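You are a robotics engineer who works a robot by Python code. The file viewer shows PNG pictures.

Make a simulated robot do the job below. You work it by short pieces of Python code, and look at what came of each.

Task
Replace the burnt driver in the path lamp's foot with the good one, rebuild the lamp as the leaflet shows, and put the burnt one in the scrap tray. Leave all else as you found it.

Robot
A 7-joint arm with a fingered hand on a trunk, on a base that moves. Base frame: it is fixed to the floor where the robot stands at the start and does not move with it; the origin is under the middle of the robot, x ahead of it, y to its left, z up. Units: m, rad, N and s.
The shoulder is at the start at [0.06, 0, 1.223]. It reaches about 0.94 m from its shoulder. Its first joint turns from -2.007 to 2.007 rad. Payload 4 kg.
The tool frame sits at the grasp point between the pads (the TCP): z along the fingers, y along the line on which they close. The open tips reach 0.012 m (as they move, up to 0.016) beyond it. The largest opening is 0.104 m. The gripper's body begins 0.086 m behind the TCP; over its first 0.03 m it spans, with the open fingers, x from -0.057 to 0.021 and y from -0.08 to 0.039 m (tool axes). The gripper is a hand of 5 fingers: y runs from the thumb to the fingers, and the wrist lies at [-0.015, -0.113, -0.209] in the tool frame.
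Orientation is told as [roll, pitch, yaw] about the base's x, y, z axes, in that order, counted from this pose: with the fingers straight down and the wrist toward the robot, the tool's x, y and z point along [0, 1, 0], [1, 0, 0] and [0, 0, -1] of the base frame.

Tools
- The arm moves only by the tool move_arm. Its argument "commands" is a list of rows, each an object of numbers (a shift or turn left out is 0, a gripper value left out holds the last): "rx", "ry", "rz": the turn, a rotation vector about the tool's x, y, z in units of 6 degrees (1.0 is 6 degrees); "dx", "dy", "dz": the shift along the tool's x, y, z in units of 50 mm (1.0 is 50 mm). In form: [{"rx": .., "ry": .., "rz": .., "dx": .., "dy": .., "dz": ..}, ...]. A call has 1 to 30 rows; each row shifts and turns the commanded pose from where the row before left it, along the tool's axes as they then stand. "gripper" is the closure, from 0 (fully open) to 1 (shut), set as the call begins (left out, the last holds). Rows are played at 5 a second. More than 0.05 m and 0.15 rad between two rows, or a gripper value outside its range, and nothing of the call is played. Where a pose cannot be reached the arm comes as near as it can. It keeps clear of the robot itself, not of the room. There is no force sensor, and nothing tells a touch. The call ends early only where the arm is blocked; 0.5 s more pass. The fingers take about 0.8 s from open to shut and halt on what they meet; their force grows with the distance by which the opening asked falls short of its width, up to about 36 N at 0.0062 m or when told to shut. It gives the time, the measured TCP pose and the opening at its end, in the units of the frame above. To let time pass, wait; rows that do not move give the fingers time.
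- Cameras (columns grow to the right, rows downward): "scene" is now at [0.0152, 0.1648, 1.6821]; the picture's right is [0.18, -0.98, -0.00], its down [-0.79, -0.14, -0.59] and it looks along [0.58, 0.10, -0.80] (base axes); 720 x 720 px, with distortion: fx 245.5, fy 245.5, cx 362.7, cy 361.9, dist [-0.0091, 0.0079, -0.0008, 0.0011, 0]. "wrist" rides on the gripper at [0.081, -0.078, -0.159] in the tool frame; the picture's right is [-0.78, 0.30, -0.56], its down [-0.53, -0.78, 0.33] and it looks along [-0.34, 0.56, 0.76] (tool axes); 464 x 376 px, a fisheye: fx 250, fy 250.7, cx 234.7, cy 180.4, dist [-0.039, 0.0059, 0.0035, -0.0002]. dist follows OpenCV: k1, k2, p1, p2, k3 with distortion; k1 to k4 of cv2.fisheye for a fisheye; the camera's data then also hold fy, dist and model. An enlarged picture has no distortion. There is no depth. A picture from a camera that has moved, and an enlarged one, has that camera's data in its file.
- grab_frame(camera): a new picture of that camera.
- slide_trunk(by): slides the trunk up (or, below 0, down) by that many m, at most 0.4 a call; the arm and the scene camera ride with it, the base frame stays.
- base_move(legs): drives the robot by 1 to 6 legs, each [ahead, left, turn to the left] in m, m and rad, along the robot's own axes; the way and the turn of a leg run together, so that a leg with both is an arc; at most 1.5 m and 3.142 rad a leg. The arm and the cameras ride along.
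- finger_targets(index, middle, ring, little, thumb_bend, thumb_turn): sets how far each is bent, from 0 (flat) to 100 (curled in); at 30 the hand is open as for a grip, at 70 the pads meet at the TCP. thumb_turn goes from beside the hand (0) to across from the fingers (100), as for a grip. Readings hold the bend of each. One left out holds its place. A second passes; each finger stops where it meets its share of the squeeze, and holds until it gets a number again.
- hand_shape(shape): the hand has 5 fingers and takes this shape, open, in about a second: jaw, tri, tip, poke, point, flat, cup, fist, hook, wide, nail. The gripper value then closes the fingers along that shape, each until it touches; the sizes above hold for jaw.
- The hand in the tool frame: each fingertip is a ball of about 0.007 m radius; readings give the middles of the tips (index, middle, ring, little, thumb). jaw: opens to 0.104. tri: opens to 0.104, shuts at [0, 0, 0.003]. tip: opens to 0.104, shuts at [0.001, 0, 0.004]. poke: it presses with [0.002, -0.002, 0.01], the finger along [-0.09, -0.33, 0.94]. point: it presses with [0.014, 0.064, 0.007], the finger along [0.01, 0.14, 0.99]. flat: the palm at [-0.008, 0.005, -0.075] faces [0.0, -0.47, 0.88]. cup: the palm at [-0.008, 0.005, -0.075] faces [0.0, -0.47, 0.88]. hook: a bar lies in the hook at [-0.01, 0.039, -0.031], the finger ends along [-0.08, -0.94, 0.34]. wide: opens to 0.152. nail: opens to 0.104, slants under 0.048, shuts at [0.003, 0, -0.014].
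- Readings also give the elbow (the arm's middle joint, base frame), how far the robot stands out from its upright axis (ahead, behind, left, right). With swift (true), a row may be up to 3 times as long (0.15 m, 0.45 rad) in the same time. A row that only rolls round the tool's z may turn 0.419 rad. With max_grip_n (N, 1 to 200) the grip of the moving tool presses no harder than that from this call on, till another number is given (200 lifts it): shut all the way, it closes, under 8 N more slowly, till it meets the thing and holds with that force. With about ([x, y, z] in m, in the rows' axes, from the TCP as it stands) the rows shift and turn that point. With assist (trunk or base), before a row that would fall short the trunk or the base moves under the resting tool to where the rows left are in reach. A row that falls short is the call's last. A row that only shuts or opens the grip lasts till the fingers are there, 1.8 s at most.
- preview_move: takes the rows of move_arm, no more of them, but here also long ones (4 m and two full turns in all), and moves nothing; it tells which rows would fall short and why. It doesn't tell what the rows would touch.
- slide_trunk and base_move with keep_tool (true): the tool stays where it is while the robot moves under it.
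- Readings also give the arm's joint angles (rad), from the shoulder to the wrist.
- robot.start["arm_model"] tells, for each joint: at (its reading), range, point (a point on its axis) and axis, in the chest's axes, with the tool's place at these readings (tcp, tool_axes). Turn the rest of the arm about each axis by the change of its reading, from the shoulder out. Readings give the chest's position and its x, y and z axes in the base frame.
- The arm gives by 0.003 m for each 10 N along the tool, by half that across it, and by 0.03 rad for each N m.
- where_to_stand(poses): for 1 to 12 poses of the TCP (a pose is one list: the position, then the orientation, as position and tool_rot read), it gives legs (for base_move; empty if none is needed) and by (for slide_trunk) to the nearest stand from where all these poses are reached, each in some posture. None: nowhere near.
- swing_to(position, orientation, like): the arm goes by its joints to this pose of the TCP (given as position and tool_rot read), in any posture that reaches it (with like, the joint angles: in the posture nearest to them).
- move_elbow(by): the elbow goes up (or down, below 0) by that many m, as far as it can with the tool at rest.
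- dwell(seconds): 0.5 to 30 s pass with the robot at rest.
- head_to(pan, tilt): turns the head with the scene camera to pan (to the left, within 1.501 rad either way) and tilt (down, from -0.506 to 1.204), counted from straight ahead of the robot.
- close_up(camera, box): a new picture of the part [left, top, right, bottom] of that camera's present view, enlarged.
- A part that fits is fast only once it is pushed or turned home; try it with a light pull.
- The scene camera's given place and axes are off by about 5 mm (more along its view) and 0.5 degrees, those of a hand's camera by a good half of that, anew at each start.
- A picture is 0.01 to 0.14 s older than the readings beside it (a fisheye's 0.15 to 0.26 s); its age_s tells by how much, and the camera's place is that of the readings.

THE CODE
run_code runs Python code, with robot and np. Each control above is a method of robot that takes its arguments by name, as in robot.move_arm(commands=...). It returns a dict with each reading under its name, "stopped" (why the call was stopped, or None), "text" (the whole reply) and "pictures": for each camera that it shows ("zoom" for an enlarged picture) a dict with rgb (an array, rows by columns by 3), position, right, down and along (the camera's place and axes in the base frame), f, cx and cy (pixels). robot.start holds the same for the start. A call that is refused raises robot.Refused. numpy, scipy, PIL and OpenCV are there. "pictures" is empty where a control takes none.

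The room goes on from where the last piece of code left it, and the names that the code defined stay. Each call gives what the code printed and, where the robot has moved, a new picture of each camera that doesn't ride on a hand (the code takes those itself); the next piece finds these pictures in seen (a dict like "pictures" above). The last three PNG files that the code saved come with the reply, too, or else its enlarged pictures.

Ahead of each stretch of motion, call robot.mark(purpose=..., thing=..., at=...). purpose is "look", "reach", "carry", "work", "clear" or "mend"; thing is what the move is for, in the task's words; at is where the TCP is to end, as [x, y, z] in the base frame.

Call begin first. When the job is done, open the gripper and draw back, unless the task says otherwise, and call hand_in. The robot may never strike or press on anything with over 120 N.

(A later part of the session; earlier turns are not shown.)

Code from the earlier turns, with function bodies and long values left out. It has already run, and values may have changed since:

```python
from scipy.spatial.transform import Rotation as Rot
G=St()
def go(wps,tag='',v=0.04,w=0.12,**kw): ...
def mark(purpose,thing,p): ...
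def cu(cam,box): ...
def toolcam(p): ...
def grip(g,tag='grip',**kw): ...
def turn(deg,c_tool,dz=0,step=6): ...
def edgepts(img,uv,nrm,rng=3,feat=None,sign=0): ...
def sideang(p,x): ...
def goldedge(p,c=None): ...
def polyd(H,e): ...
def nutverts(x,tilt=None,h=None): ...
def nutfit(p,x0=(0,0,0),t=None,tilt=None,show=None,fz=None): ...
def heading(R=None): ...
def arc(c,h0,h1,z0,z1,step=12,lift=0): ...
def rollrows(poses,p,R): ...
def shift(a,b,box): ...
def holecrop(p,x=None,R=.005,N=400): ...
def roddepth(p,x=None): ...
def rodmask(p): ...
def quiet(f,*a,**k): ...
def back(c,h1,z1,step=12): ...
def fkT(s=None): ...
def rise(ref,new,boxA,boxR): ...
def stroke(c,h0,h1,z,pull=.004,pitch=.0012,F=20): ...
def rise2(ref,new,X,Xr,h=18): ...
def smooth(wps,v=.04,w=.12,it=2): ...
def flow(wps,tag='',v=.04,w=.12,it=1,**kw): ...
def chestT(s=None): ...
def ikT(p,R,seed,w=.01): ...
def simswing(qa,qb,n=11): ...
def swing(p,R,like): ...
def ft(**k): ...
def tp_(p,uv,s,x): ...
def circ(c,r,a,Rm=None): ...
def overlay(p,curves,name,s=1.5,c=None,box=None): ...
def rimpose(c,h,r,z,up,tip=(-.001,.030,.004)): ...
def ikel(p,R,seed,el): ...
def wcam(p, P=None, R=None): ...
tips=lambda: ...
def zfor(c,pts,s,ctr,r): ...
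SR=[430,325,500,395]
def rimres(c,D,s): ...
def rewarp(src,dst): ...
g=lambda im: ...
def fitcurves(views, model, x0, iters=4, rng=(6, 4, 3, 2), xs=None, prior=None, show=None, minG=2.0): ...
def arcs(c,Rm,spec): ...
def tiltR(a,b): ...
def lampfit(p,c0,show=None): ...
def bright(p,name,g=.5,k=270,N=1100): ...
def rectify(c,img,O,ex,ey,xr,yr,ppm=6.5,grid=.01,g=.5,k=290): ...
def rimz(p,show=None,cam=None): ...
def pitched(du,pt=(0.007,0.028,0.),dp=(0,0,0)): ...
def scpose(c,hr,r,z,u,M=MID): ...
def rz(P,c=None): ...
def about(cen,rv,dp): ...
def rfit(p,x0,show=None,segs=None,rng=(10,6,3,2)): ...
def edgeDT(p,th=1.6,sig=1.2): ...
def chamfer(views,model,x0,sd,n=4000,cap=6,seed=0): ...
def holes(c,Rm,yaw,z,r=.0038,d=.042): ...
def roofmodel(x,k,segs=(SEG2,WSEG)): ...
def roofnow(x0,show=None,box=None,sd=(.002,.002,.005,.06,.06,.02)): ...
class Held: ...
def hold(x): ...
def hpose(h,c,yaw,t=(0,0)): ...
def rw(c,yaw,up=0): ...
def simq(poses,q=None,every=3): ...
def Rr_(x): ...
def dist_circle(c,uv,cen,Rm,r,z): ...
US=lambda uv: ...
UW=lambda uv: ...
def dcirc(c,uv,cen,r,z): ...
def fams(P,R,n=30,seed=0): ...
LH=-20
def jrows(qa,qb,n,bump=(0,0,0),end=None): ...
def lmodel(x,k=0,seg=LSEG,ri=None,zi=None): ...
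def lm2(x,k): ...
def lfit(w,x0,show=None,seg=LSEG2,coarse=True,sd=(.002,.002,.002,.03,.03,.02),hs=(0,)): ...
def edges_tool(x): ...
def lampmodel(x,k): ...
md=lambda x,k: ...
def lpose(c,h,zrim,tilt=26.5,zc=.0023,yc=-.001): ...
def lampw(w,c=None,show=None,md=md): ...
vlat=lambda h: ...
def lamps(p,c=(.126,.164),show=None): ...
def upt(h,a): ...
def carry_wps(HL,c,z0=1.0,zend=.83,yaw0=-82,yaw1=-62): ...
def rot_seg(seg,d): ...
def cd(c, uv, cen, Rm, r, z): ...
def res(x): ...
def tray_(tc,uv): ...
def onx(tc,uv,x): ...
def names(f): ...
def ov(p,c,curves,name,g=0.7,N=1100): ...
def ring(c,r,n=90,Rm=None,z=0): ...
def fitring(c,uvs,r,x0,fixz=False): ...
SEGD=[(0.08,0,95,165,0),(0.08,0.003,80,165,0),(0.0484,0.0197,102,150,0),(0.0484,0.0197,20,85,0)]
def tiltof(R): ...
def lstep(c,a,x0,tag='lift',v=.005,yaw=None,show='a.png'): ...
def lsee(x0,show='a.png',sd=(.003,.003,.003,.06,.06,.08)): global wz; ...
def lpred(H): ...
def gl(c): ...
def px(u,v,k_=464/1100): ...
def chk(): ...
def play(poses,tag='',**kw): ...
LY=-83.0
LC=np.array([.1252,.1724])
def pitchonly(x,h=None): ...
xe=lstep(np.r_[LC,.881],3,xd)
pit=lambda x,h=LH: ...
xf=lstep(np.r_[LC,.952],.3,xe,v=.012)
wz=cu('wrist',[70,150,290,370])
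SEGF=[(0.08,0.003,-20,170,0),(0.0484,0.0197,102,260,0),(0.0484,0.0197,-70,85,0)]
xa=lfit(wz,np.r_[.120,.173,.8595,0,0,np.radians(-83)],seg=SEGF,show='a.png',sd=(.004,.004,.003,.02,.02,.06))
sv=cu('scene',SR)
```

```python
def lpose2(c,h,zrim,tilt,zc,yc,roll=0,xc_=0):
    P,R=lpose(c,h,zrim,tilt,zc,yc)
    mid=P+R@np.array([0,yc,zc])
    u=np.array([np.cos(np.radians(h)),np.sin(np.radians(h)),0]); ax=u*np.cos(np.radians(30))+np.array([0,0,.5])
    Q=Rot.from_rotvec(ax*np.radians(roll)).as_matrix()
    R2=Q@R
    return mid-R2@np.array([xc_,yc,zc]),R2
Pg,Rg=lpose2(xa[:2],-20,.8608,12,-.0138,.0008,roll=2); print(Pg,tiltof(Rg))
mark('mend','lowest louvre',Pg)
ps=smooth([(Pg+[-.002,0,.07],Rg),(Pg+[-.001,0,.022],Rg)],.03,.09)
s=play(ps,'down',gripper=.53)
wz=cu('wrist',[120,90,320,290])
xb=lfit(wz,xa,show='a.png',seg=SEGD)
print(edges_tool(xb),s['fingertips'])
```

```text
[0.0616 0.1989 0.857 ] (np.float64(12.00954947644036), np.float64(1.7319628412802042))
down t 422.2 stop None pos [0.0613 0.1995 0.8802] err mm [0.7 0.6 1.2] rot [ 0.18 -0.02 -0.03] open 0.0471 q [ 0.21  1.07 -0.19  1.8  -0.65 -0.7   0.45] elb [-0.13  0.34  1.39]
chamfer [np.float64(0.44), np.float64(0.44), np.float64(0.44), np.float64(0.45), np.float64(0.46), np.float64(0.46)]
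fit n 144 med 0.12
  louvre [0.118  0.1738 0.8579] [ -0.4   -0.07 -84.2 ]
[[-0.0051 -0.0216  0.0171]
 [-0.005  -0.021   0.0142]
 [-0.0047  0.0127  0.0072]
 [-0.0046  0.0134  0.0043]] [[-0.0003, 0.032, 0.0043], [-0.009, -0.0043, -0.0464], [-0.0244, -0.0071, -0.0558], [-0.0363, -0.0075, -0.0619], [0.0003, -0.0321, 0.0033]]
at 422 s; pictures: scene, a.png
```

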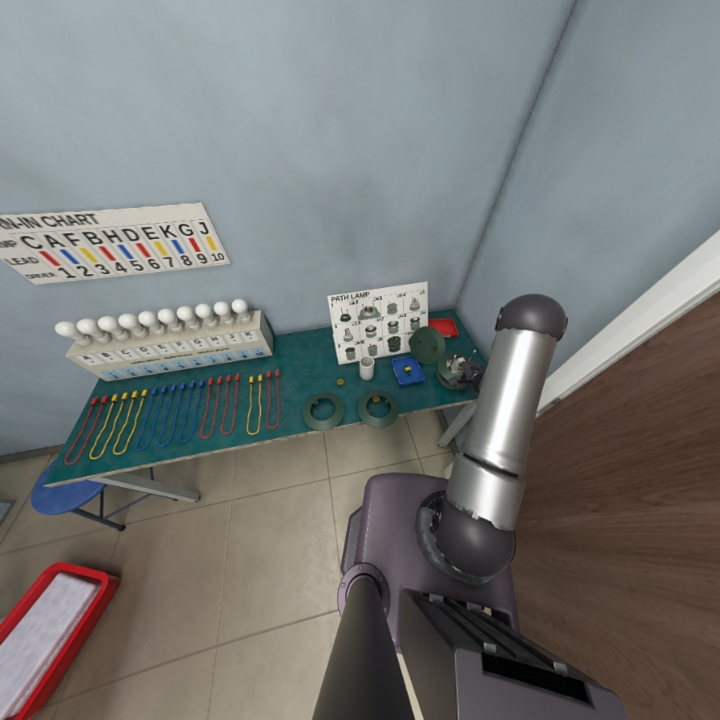

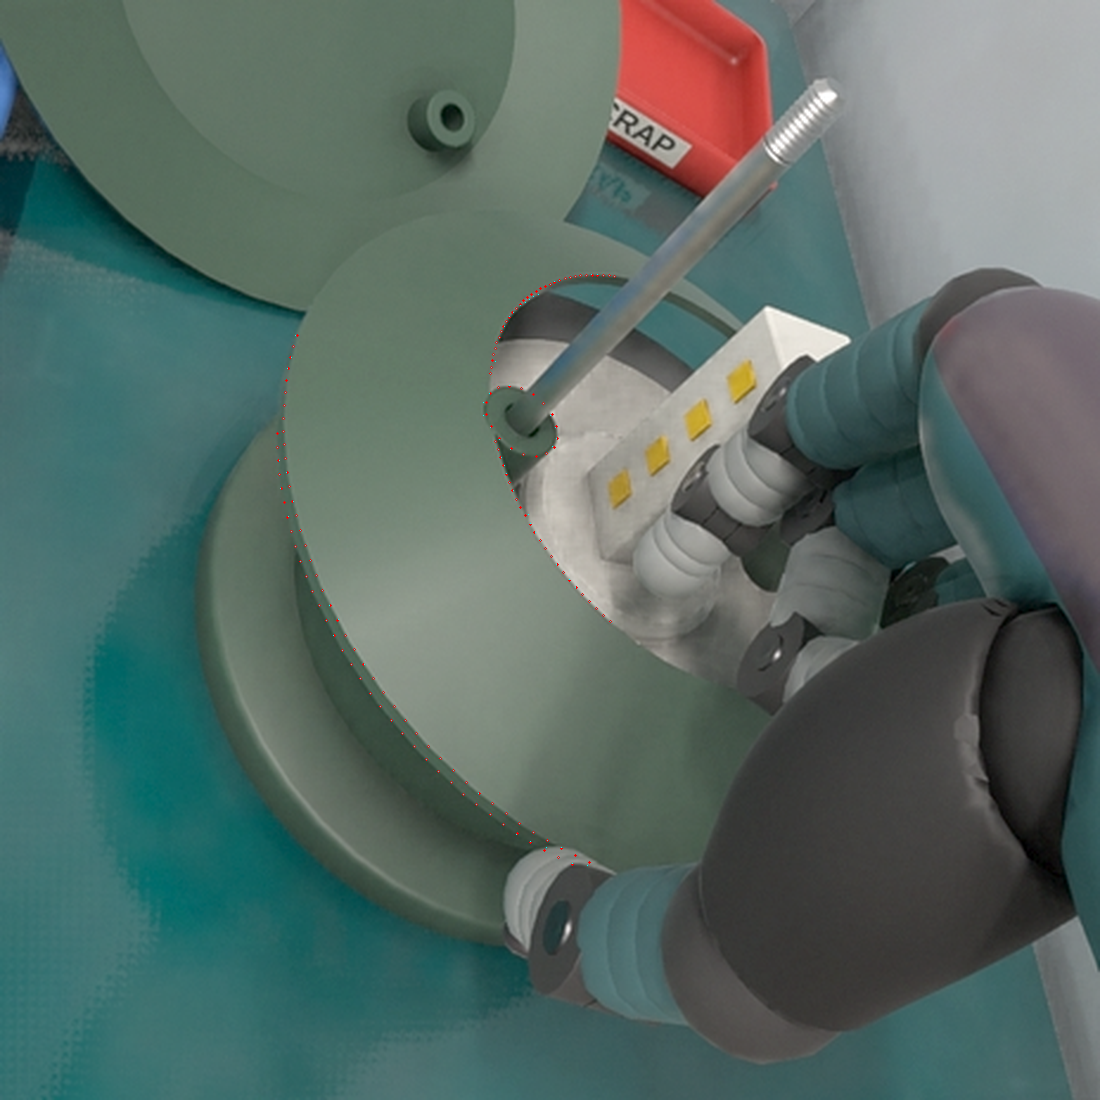

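```python
Pg,Rg=lpose2([.118,.1742],-20,.8588,12,-.0138,.0008,roll=2)
s=go([(Pg,Rg)],'down',v=.01)
wz=cu('wrist',[120,90,320,290])
xb=lfit(wz,xb,show='a.png',seg=SEGD)
print(edges_tool(xb))
```

```text
down t 423.4 stop None pos [0.0589 0.1962 0.8574] err mm [-0.9  0.4  2.4] rot [ 0.14 -0.13  0.03] open 0.0474 q [ 0.22  1.14 -0.19  1.76 -0.63 -0.72  0.43] elb [-0.13  0.33  1.37]
chamfer [np.float64(0.52), np.float64(0.52), np.float64(0.55), np.float64(0.56), np.float64(0.56), np.float64(0.57)]
fit n 138 med 0.16
  louvre [0.1182 0.1749 0.8593] [ -0.38  -0.12 -84.19]
[[-0.0001 -0.0167 -0.0076]
 [-0.     -0.0161 -0.0105]
 [ 0.0003  0.0176 -0.0175]
 [ 0.0004  0.0182 -0.0204]]
at 423 s; pictures: scene, a.png
```

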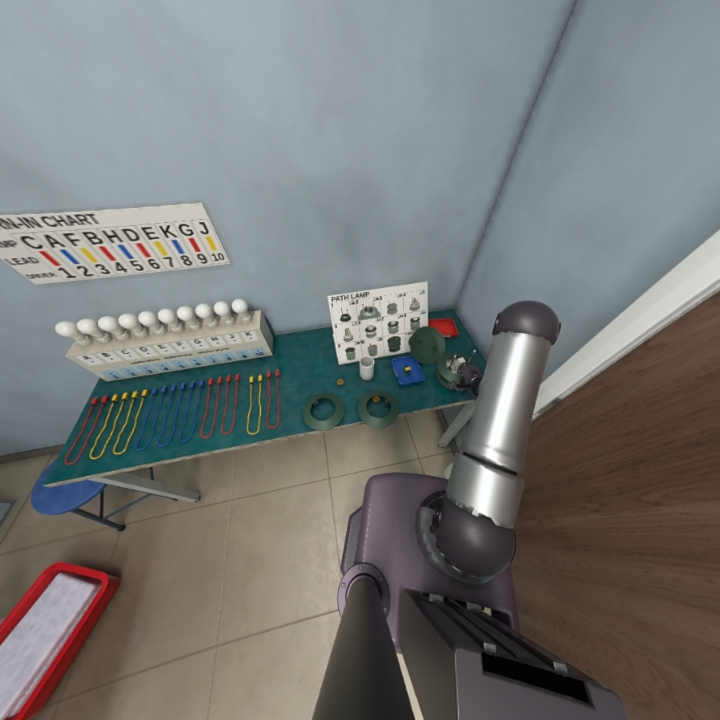

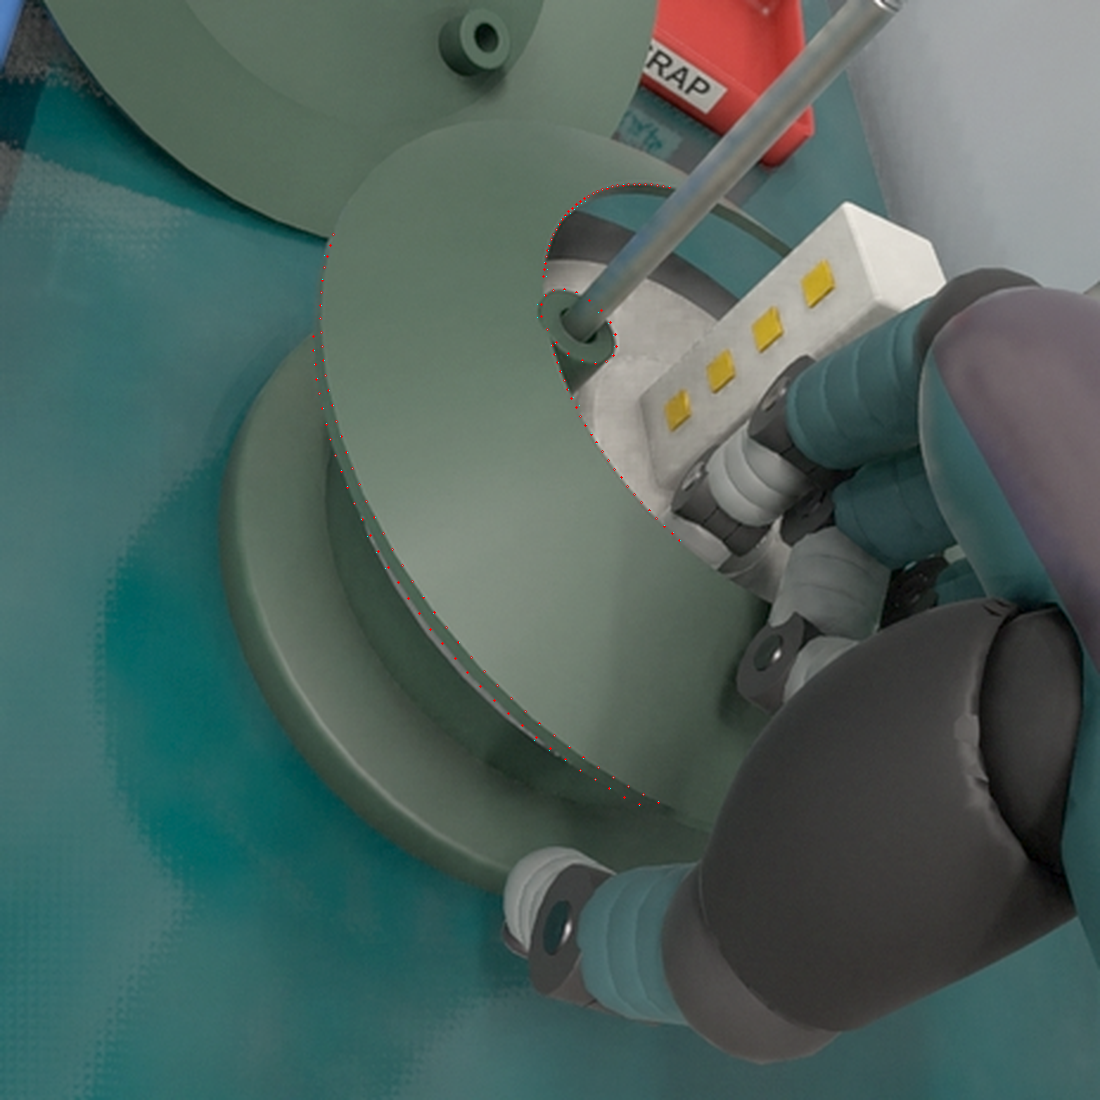

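```python
s=grip(1.0,max_grip_n=13)
wz=cu('wrist',[120,90,320,290])
xc=lfit(wz,xb,seg=SEGD,show='a.png'); print(edges_tool(xc))
rol=lambda x,h=LH: np.degrees(np.array([np.cos(np.radians(h)),np.sin(np.radians(h))])@x[3:5])
print('pitch',pit(xc),'roll',rol(xc))
sv=cu('scene',SR); bright(sv,'b.png',.6)
```

```text
grip t 426.7 stop None pos [0.0613 0.191  0.8615] err mm [ 1.5 -4.9  6.5] rot [-0.11 -0.83 -0.54] open 0.016 q [ 0.22  1.13 -0.19  1.76 -0.62 -0.73  0.43] elb [-0.13  0.33  1.37]
   tips [[0.0042, 0.0087, 0.0043], [-0.0086, -0.0025, -0.053], [-0.0248, -0.007, -0.0608], [-0.0363, -0.0068, -0.0664], [0.0019, -0.0204, 0.0025]] [68.0, 97.0, 99.0, 100.0, 59.0, 100.0]
chamfer [np.float64(0.58), np.float64(0.58), np.float64(0.6), np.float64(0.61), np.float64(0.61), np.float64(1.04)]
fit n 141 med 0.14
  louvre [0.1154 0.1794 0.8556] [ -0.39   4.43 -83.33]
[[ 0.0033 -0.02   -0.0106]
 [ 0.0035 -0.0192 -0.0135]
 [ 0.004   0.0149 -0.0179]
 [ 0.0042  0.0158 -0.0207]]
pitch -4.032445142092523 roll -1.8828571694536993
at 427 s; pictures: scene, a.png, b.png
```

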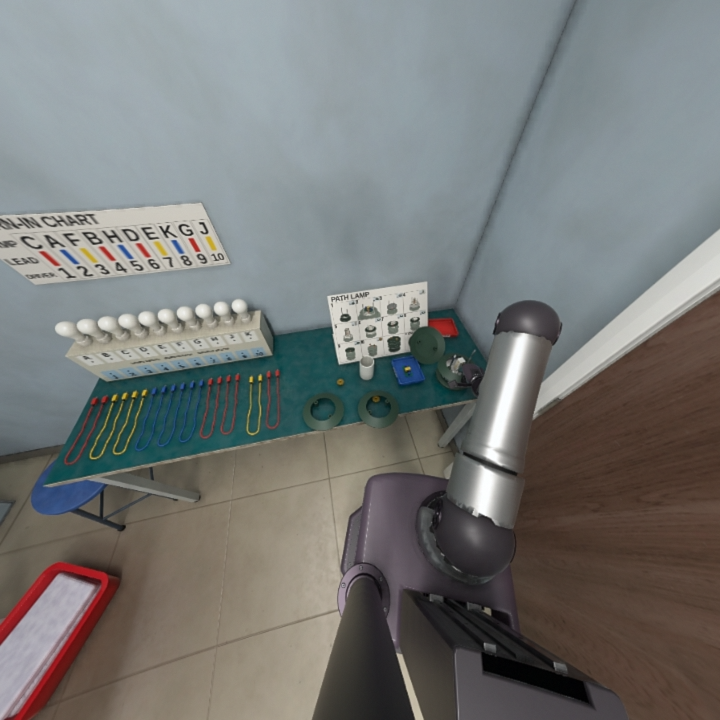

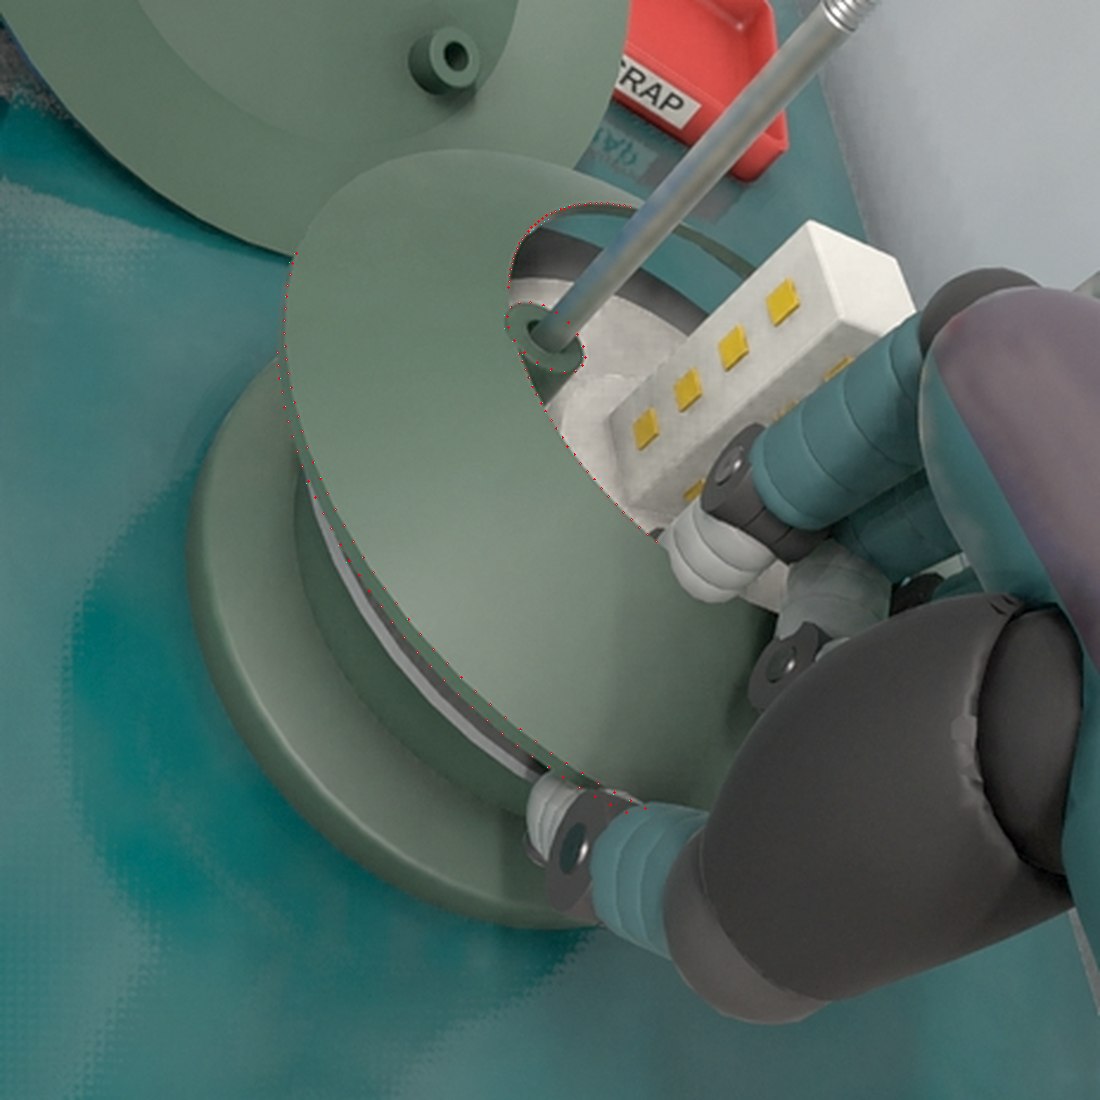

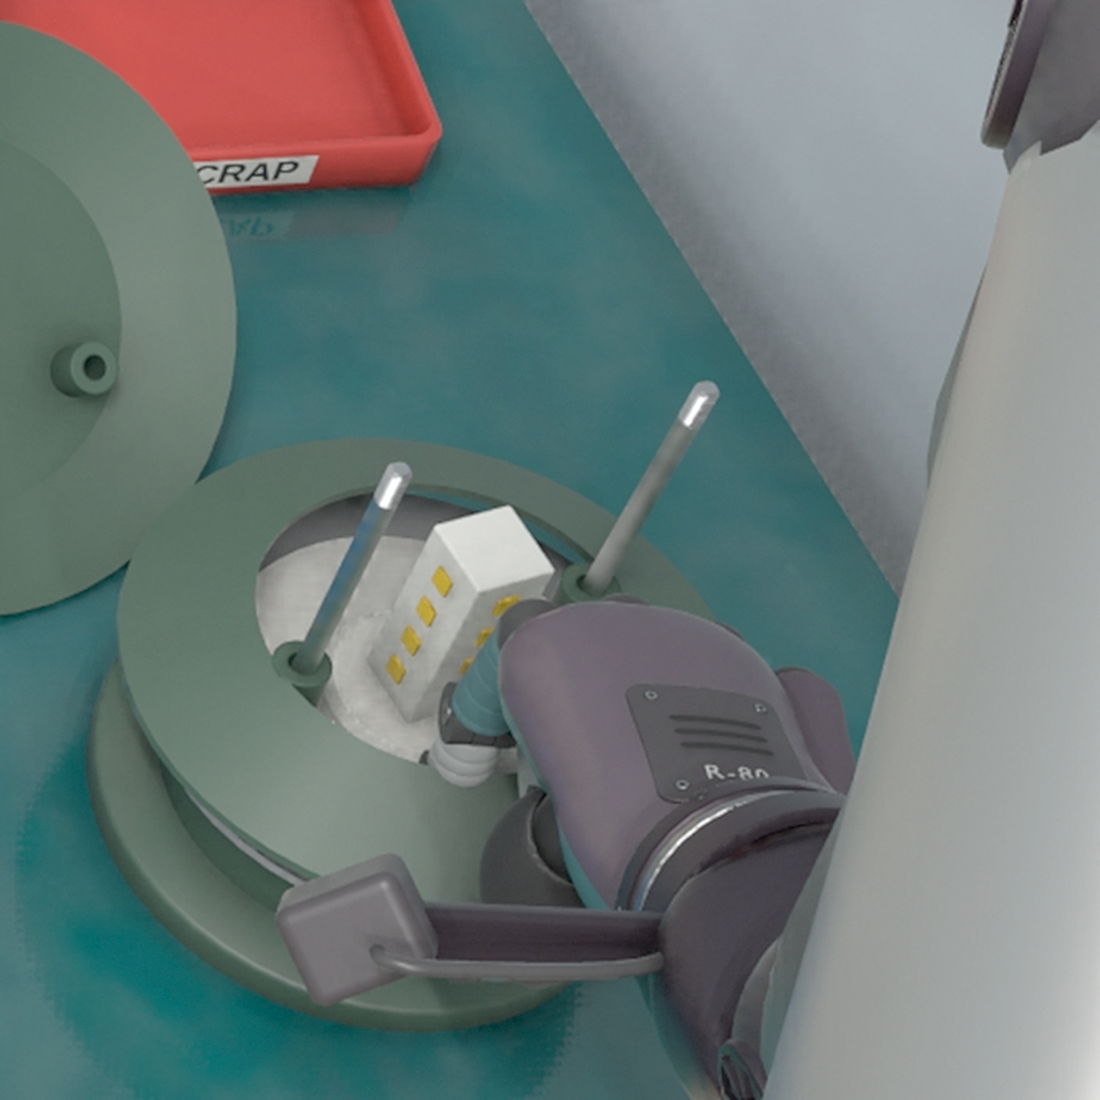

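```python
LC=np.array([.1180,.1750]); LY=-84.2
P1,R1=lpose2(LC,-20,.876,29.5,-.0185,-.0005,roll=3,xc_=.001)
Pm,Rm_=G.p+[.001,-.001,.007],G.R
print(P1-G.p,tiltof(R1))
mark('carry','lowest louvre',[-.03,.365,.81])
s=go([(Pm,Rm_),(P1,R1)],'tip up',v=.006,w=.045)
def lchk(c,show='a.png'):
    global wz
    wz=cu('wrist',[120,90,320,290])
    x=lfit(wz,np.r_[c,0,0,np.radians(LY)],seg=SEGD,show=show)
    print('  edges',np.round(edges_tool(x),4)[[0,2]].tolist(),'hand',np.round(tiltof(G.R),1),'pitch %.1f roll %.1f'%(pit(x),rol(x)),G.s['bend'])
    return x
xd=lchk(np.r_[LC,.876])
sv=cu('scene',SR); bright(sv,'b.png',.6)
```

```text
[ 0.0069 -0.0022  0.015 ] (np.float64(29.50068181701712), np.float64(2.5977791950437346))
tip up t 429.3 stop None pos [0.0664 0.1915 0.869 ] err mm [-0.2 -2.2 -1. ] rot [ 0.24  0.52 -0.07] open 0.0145 q [ 0.27  1.23 -0.18  1.8  -0.48 -1.13  0.26] elb [-0.12  0.31  1.34]
chamfer [np.float64(0.5), np.float64(0.5), np.float64(0.53), np.float64(0.56), np.float64(0.56), np.float64(0.58)]
fit n 135 med 0.11
  louvre [0.1163 0.1772 0.8761] [ -1.48  -0.02 -88.13]
  edges [[0.0024, -0.0214, -0.0182], [0.0028, 0.0143, -0.0175]] hand [29.5  2.6] pitch 0.5 roll -1.4 [67.0, 100.0, 100.0, 100.0, 59.0, 100.0]
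at 429 s; pictures: scene, a.png, b.png
```

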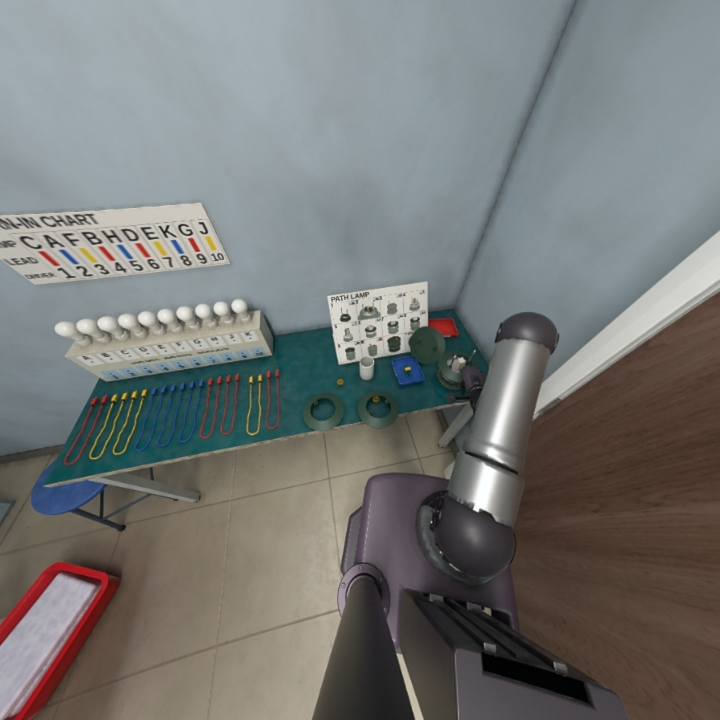

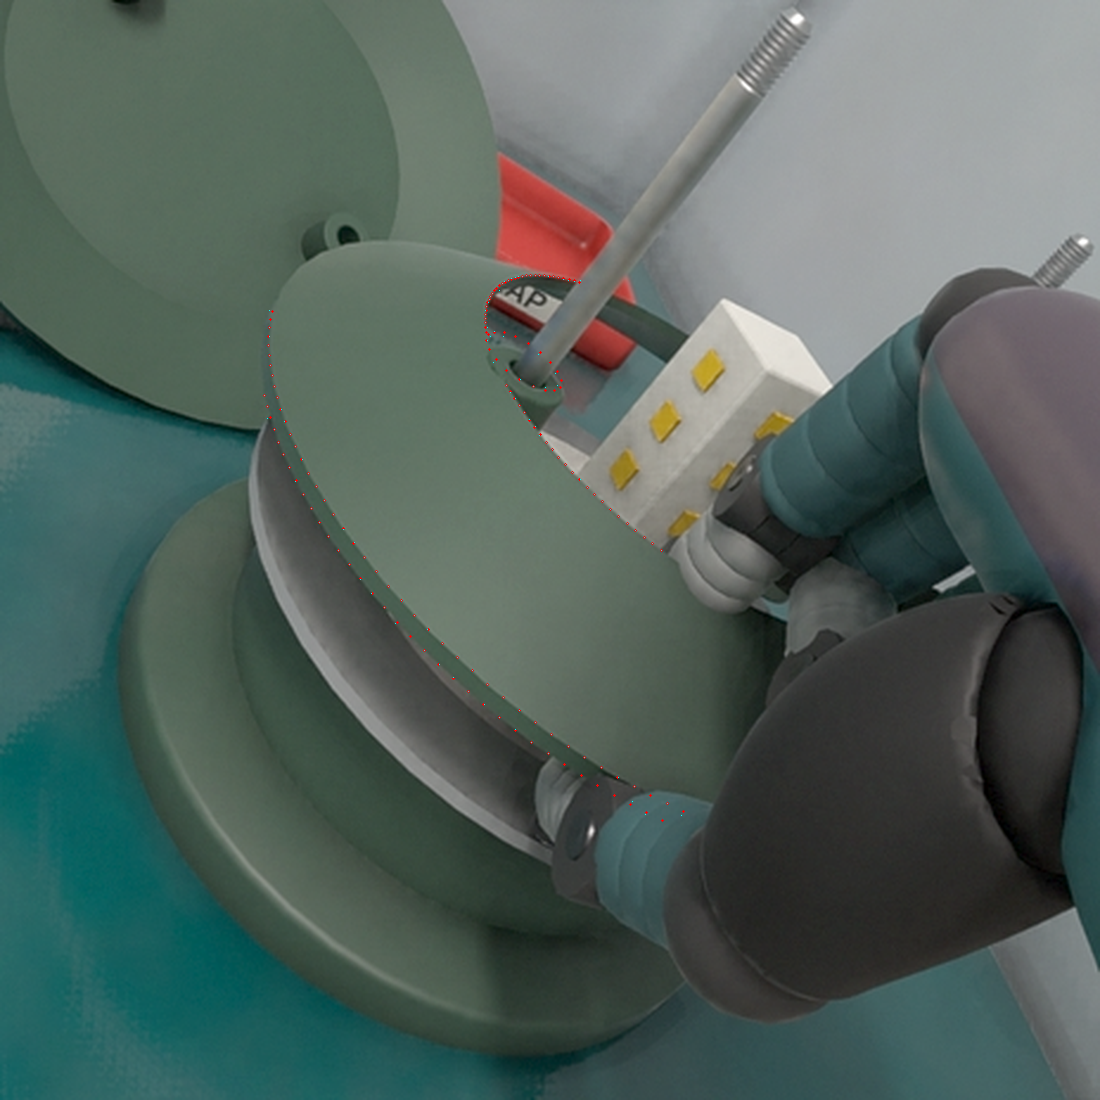

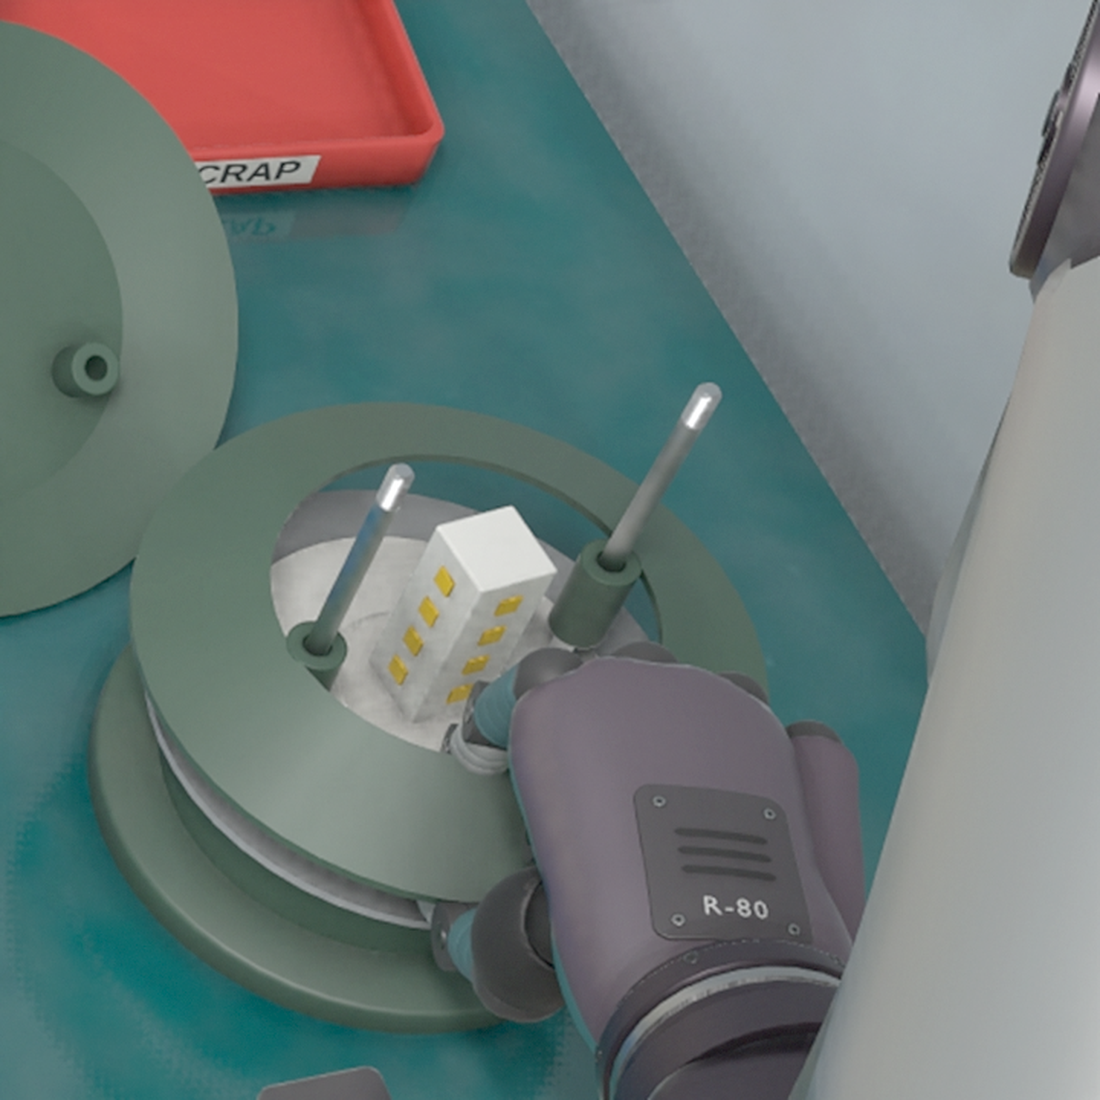

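```python
xd[5]=np.radians(LY); HL=hold(xd)
P1,R1=hpose(HL,np.r_[LC,.885],LY,upt(LH,-1.0))
s=go([(P1,R1)],'lift',v=.004,w=.03,gripper=1.0,max_grip_n=17)
xe=lchk(np.r_[LC,.886])
print(G.s['fingertips'])
```

```text
lift t 430.7 stop None pos [0.0673 0.191  0.8788] err mm [-0.9 -0.7 -1.4] rot [ 0.35  0.42 -0.44] open 0.0151 q [ 0.26  1.19 -0.19  1.81 -0.52 -1.08  0.33] elb [-0.13  0.31  1.36]
chamfer [np.float64(0.43), np.float64(0.43), np.float64(0.43), np.float64(0.44), np.float64(0.58), np.float64(0.62)]
fit n 141 med 0.13
  louvre [0.118  0.176  0.8882] [ -3.34  -0.2  -82.74]
  edges [[0.0043, -0.0218, -0.0182], [0.0053, 0.014, -0.0189]] hand [28.  4.] pitch 1.3 roll -3.1 [70.0, 100.0, 100.0, 100.0, 59.0, 100.0]
[[0.0057, 0.0065, 0.003], [-0.008, -0.0021, -0.059], [-0.0255, -0.0049, -0.0652], [-0.0374, -0.0055, -0.07], [0.0024, -0.0175, 0.0006]]
at 431 s; pictures: scene, a.png
```

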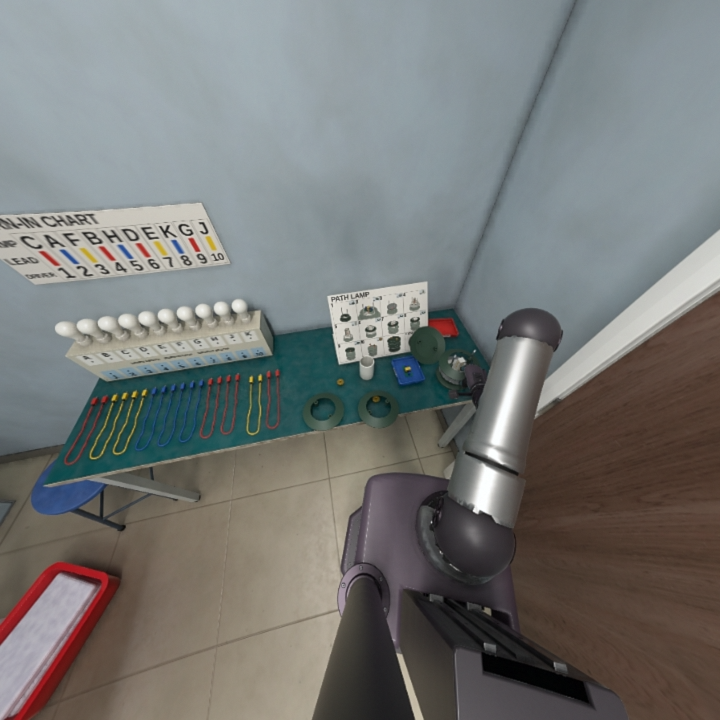

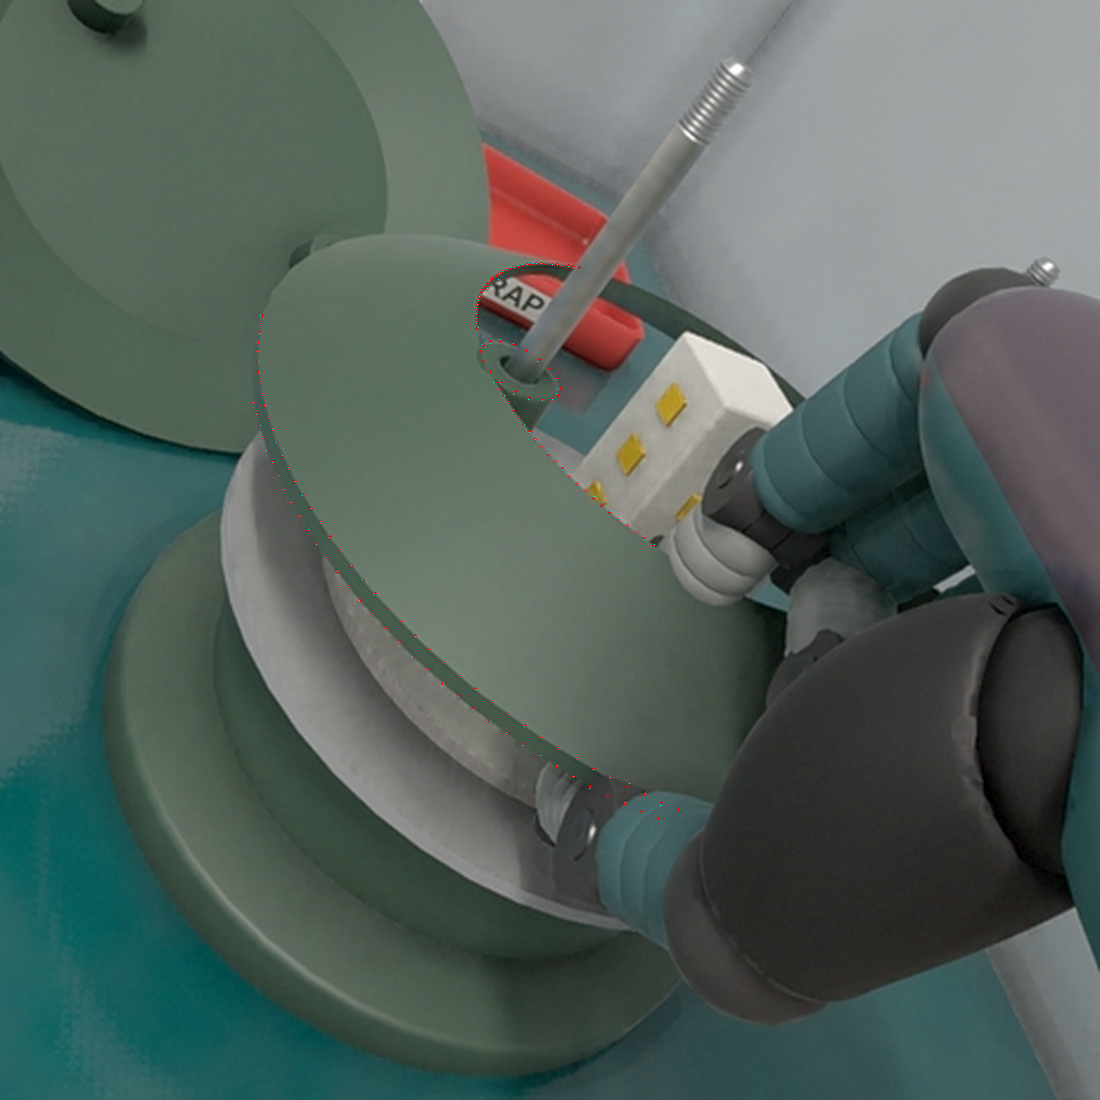

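```python
P1,R1=lpose2(LC,-20,.889,23,-.0208,-.0012,roll=2,xc_=.004)
print(P1-G.p,tiltof(R1))
s=go([(P1,R1)],'deepen',v=.004,w=.025)
xe=lchk(np.r_[LC,.889])
print(G.s['fingertips'])
sv=cu('scene',SR); bright(sv,'b.png',.6)
```

```text
[-0.003  -0.001  -0.0002] (np.float64(23.004001922957535), np.float64(1.7319628412802044))
deepen t 432.1 stop None pos [0.0655 0.1898 0.8811] err mm [ 0.2 -0.9  1. ] rot [ 0.22 -0.05 -0.18] open 0.0147 q [ 0.23  1.15 -0.21  1.82 -0.52 -0.97  0.33] elb [-0.13  0.32  1.37]
chamfer [np.float64(0.46), np.float64(0.46), np.float64(0.46), np.float64(0.46), np.float64(0.46), np.float64(0.51)]
fit n 136 med 0.15
  louvre [0.1166 0.1757 0.8871] [ -2.64   1.99 -83.42]
  edges [[0.0039, -0.0212, -0.0181], [0.0049, 0.0144, -0.0204]] hand [23.   1.7] pitch -1.0 roll -3.2 [70.0, 100.0, 100.0, 100.0, 60.0, 99.0]
[[0.0052, 0.0059, 0.003], [-0.008, -0.0021, -0.059], [-0.0255, -0.0049, -0.0652], [-0.0374, -0.0055, -0.07], [0.0038, -0.0168, 0.0012]]
at 432 s; pictures: scene, a.png, b.png
```

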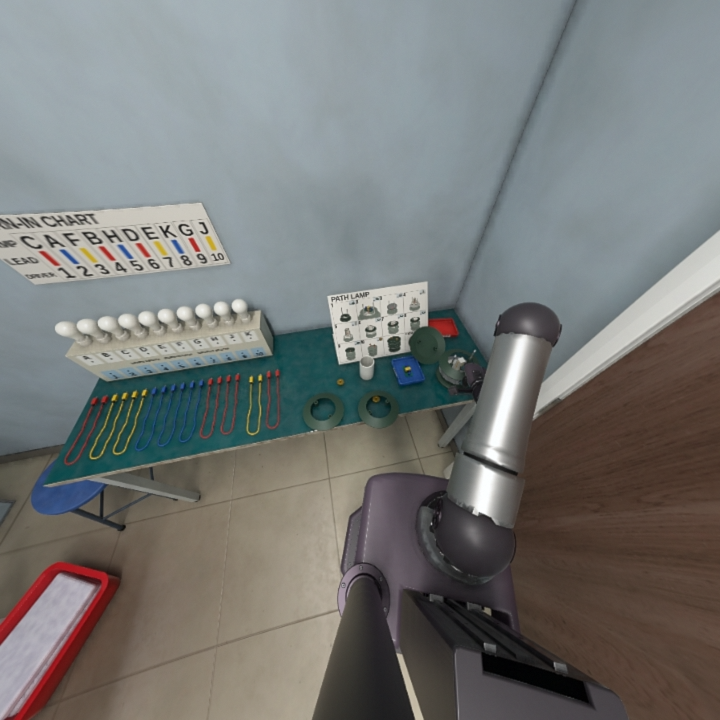

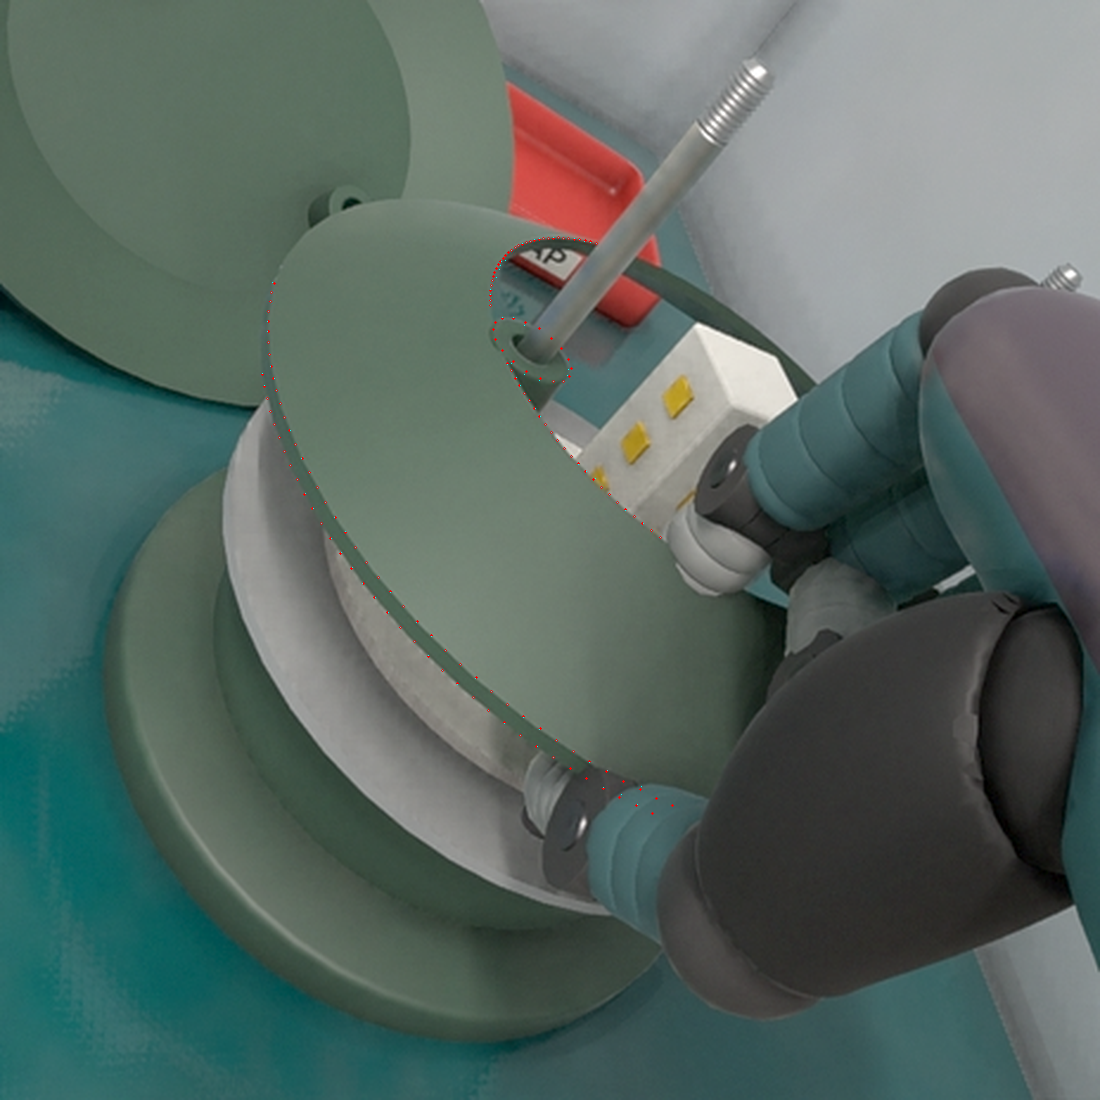

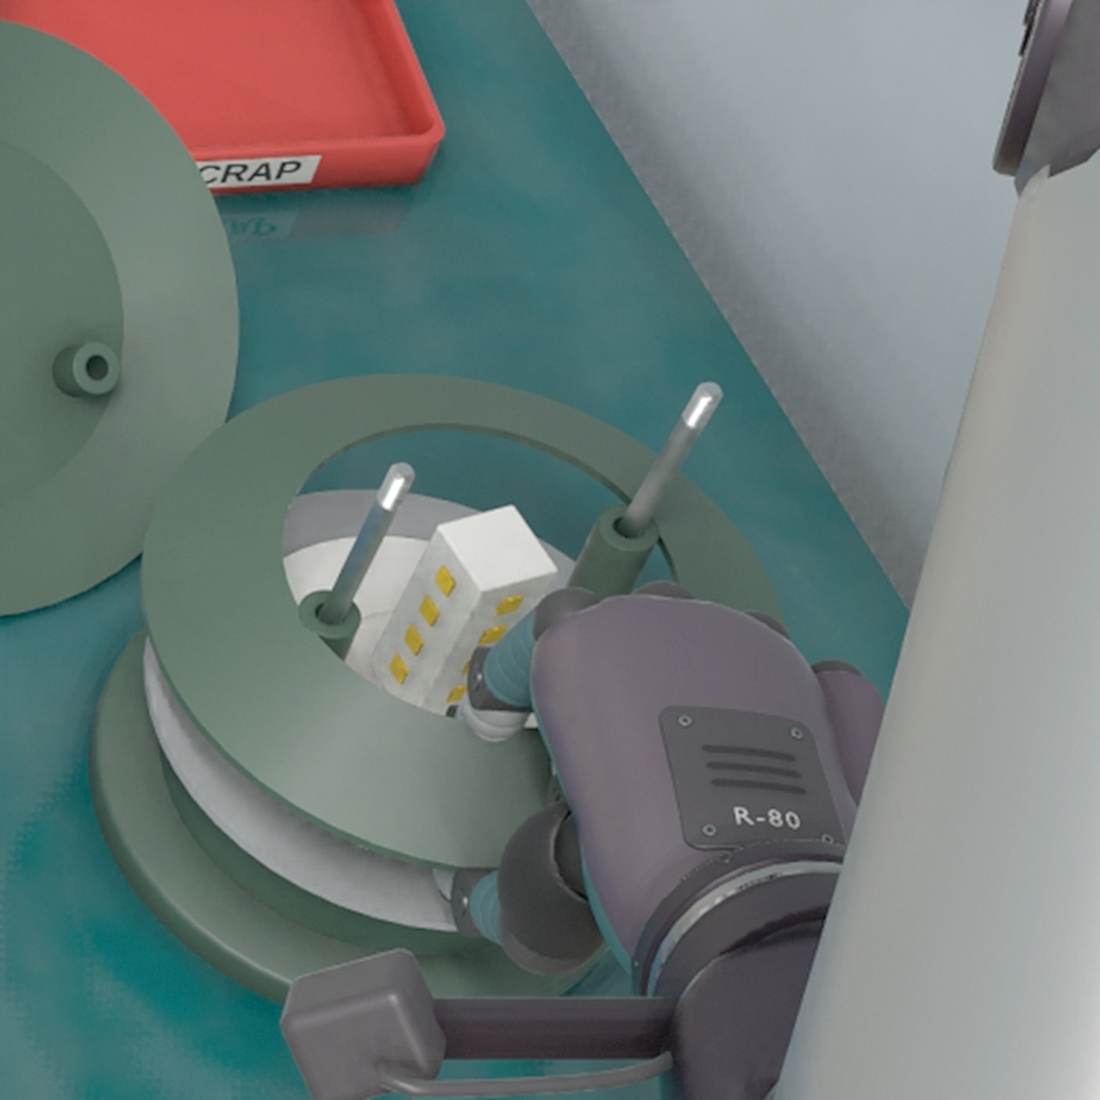

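```python
P1,R1=lpose2(LC,-20,.891,18.5,-.0228,-.0018,roll=2,xc_=.001)
print(P1-G.p,tiltof(R1))
s=go([(P1,R1)],'deepen',v=.004,w=.025)
xe=lchk(np.r_[LC,.889])
print(G.s['fingertips'])
sv=cu('scene',SR); bright(sv,'b.png',.6)
```

```text
[ 0.0007  0.003  -0.0003] (np.float64(18.50635478236277), np.float64(1.7319628412802044))
deepen t 433.7 stop None pos [0.0655 0.1926 0.8794] err mm [-0.5 -1.1 -0.4] rot [ 0.12  0.32 -0.02] open 0.0137 q [ 0.21  1.11 -0.21  1.81 -0.57 -0.85  0.38] elb [-0.13  0.33  1.38]
chamfer [np.float64(0.52), np.float64(0.53), np.float64(0.54), np.float64(0.54), np.float64(0.57), np.float64(0.58)]
fit n 142 med 0.13
  louvre [0.1181 0.1772 0.889 ] [ -0.36   1.02 -84.19]
  edges [[0.0025, -0.0208, -0.0178], [0.0028, 0.0146, -0.0231]] hand [18.5  1.7] pitch -0.8 roll -0.7 [71.0, 100.0, 100.0, 100.0, 60.0, 99.0]
[[0.0019, 0.0046, 0.0033], [-0.008, -0.0021, -0.059], [-0.0255, -0.0049, -0.0652], [-0.0374, -0.0055, -0.07], [0.0038, -0.0159, 0.0007]]
at 434 s; pictures: scene, a.png, b.png
```

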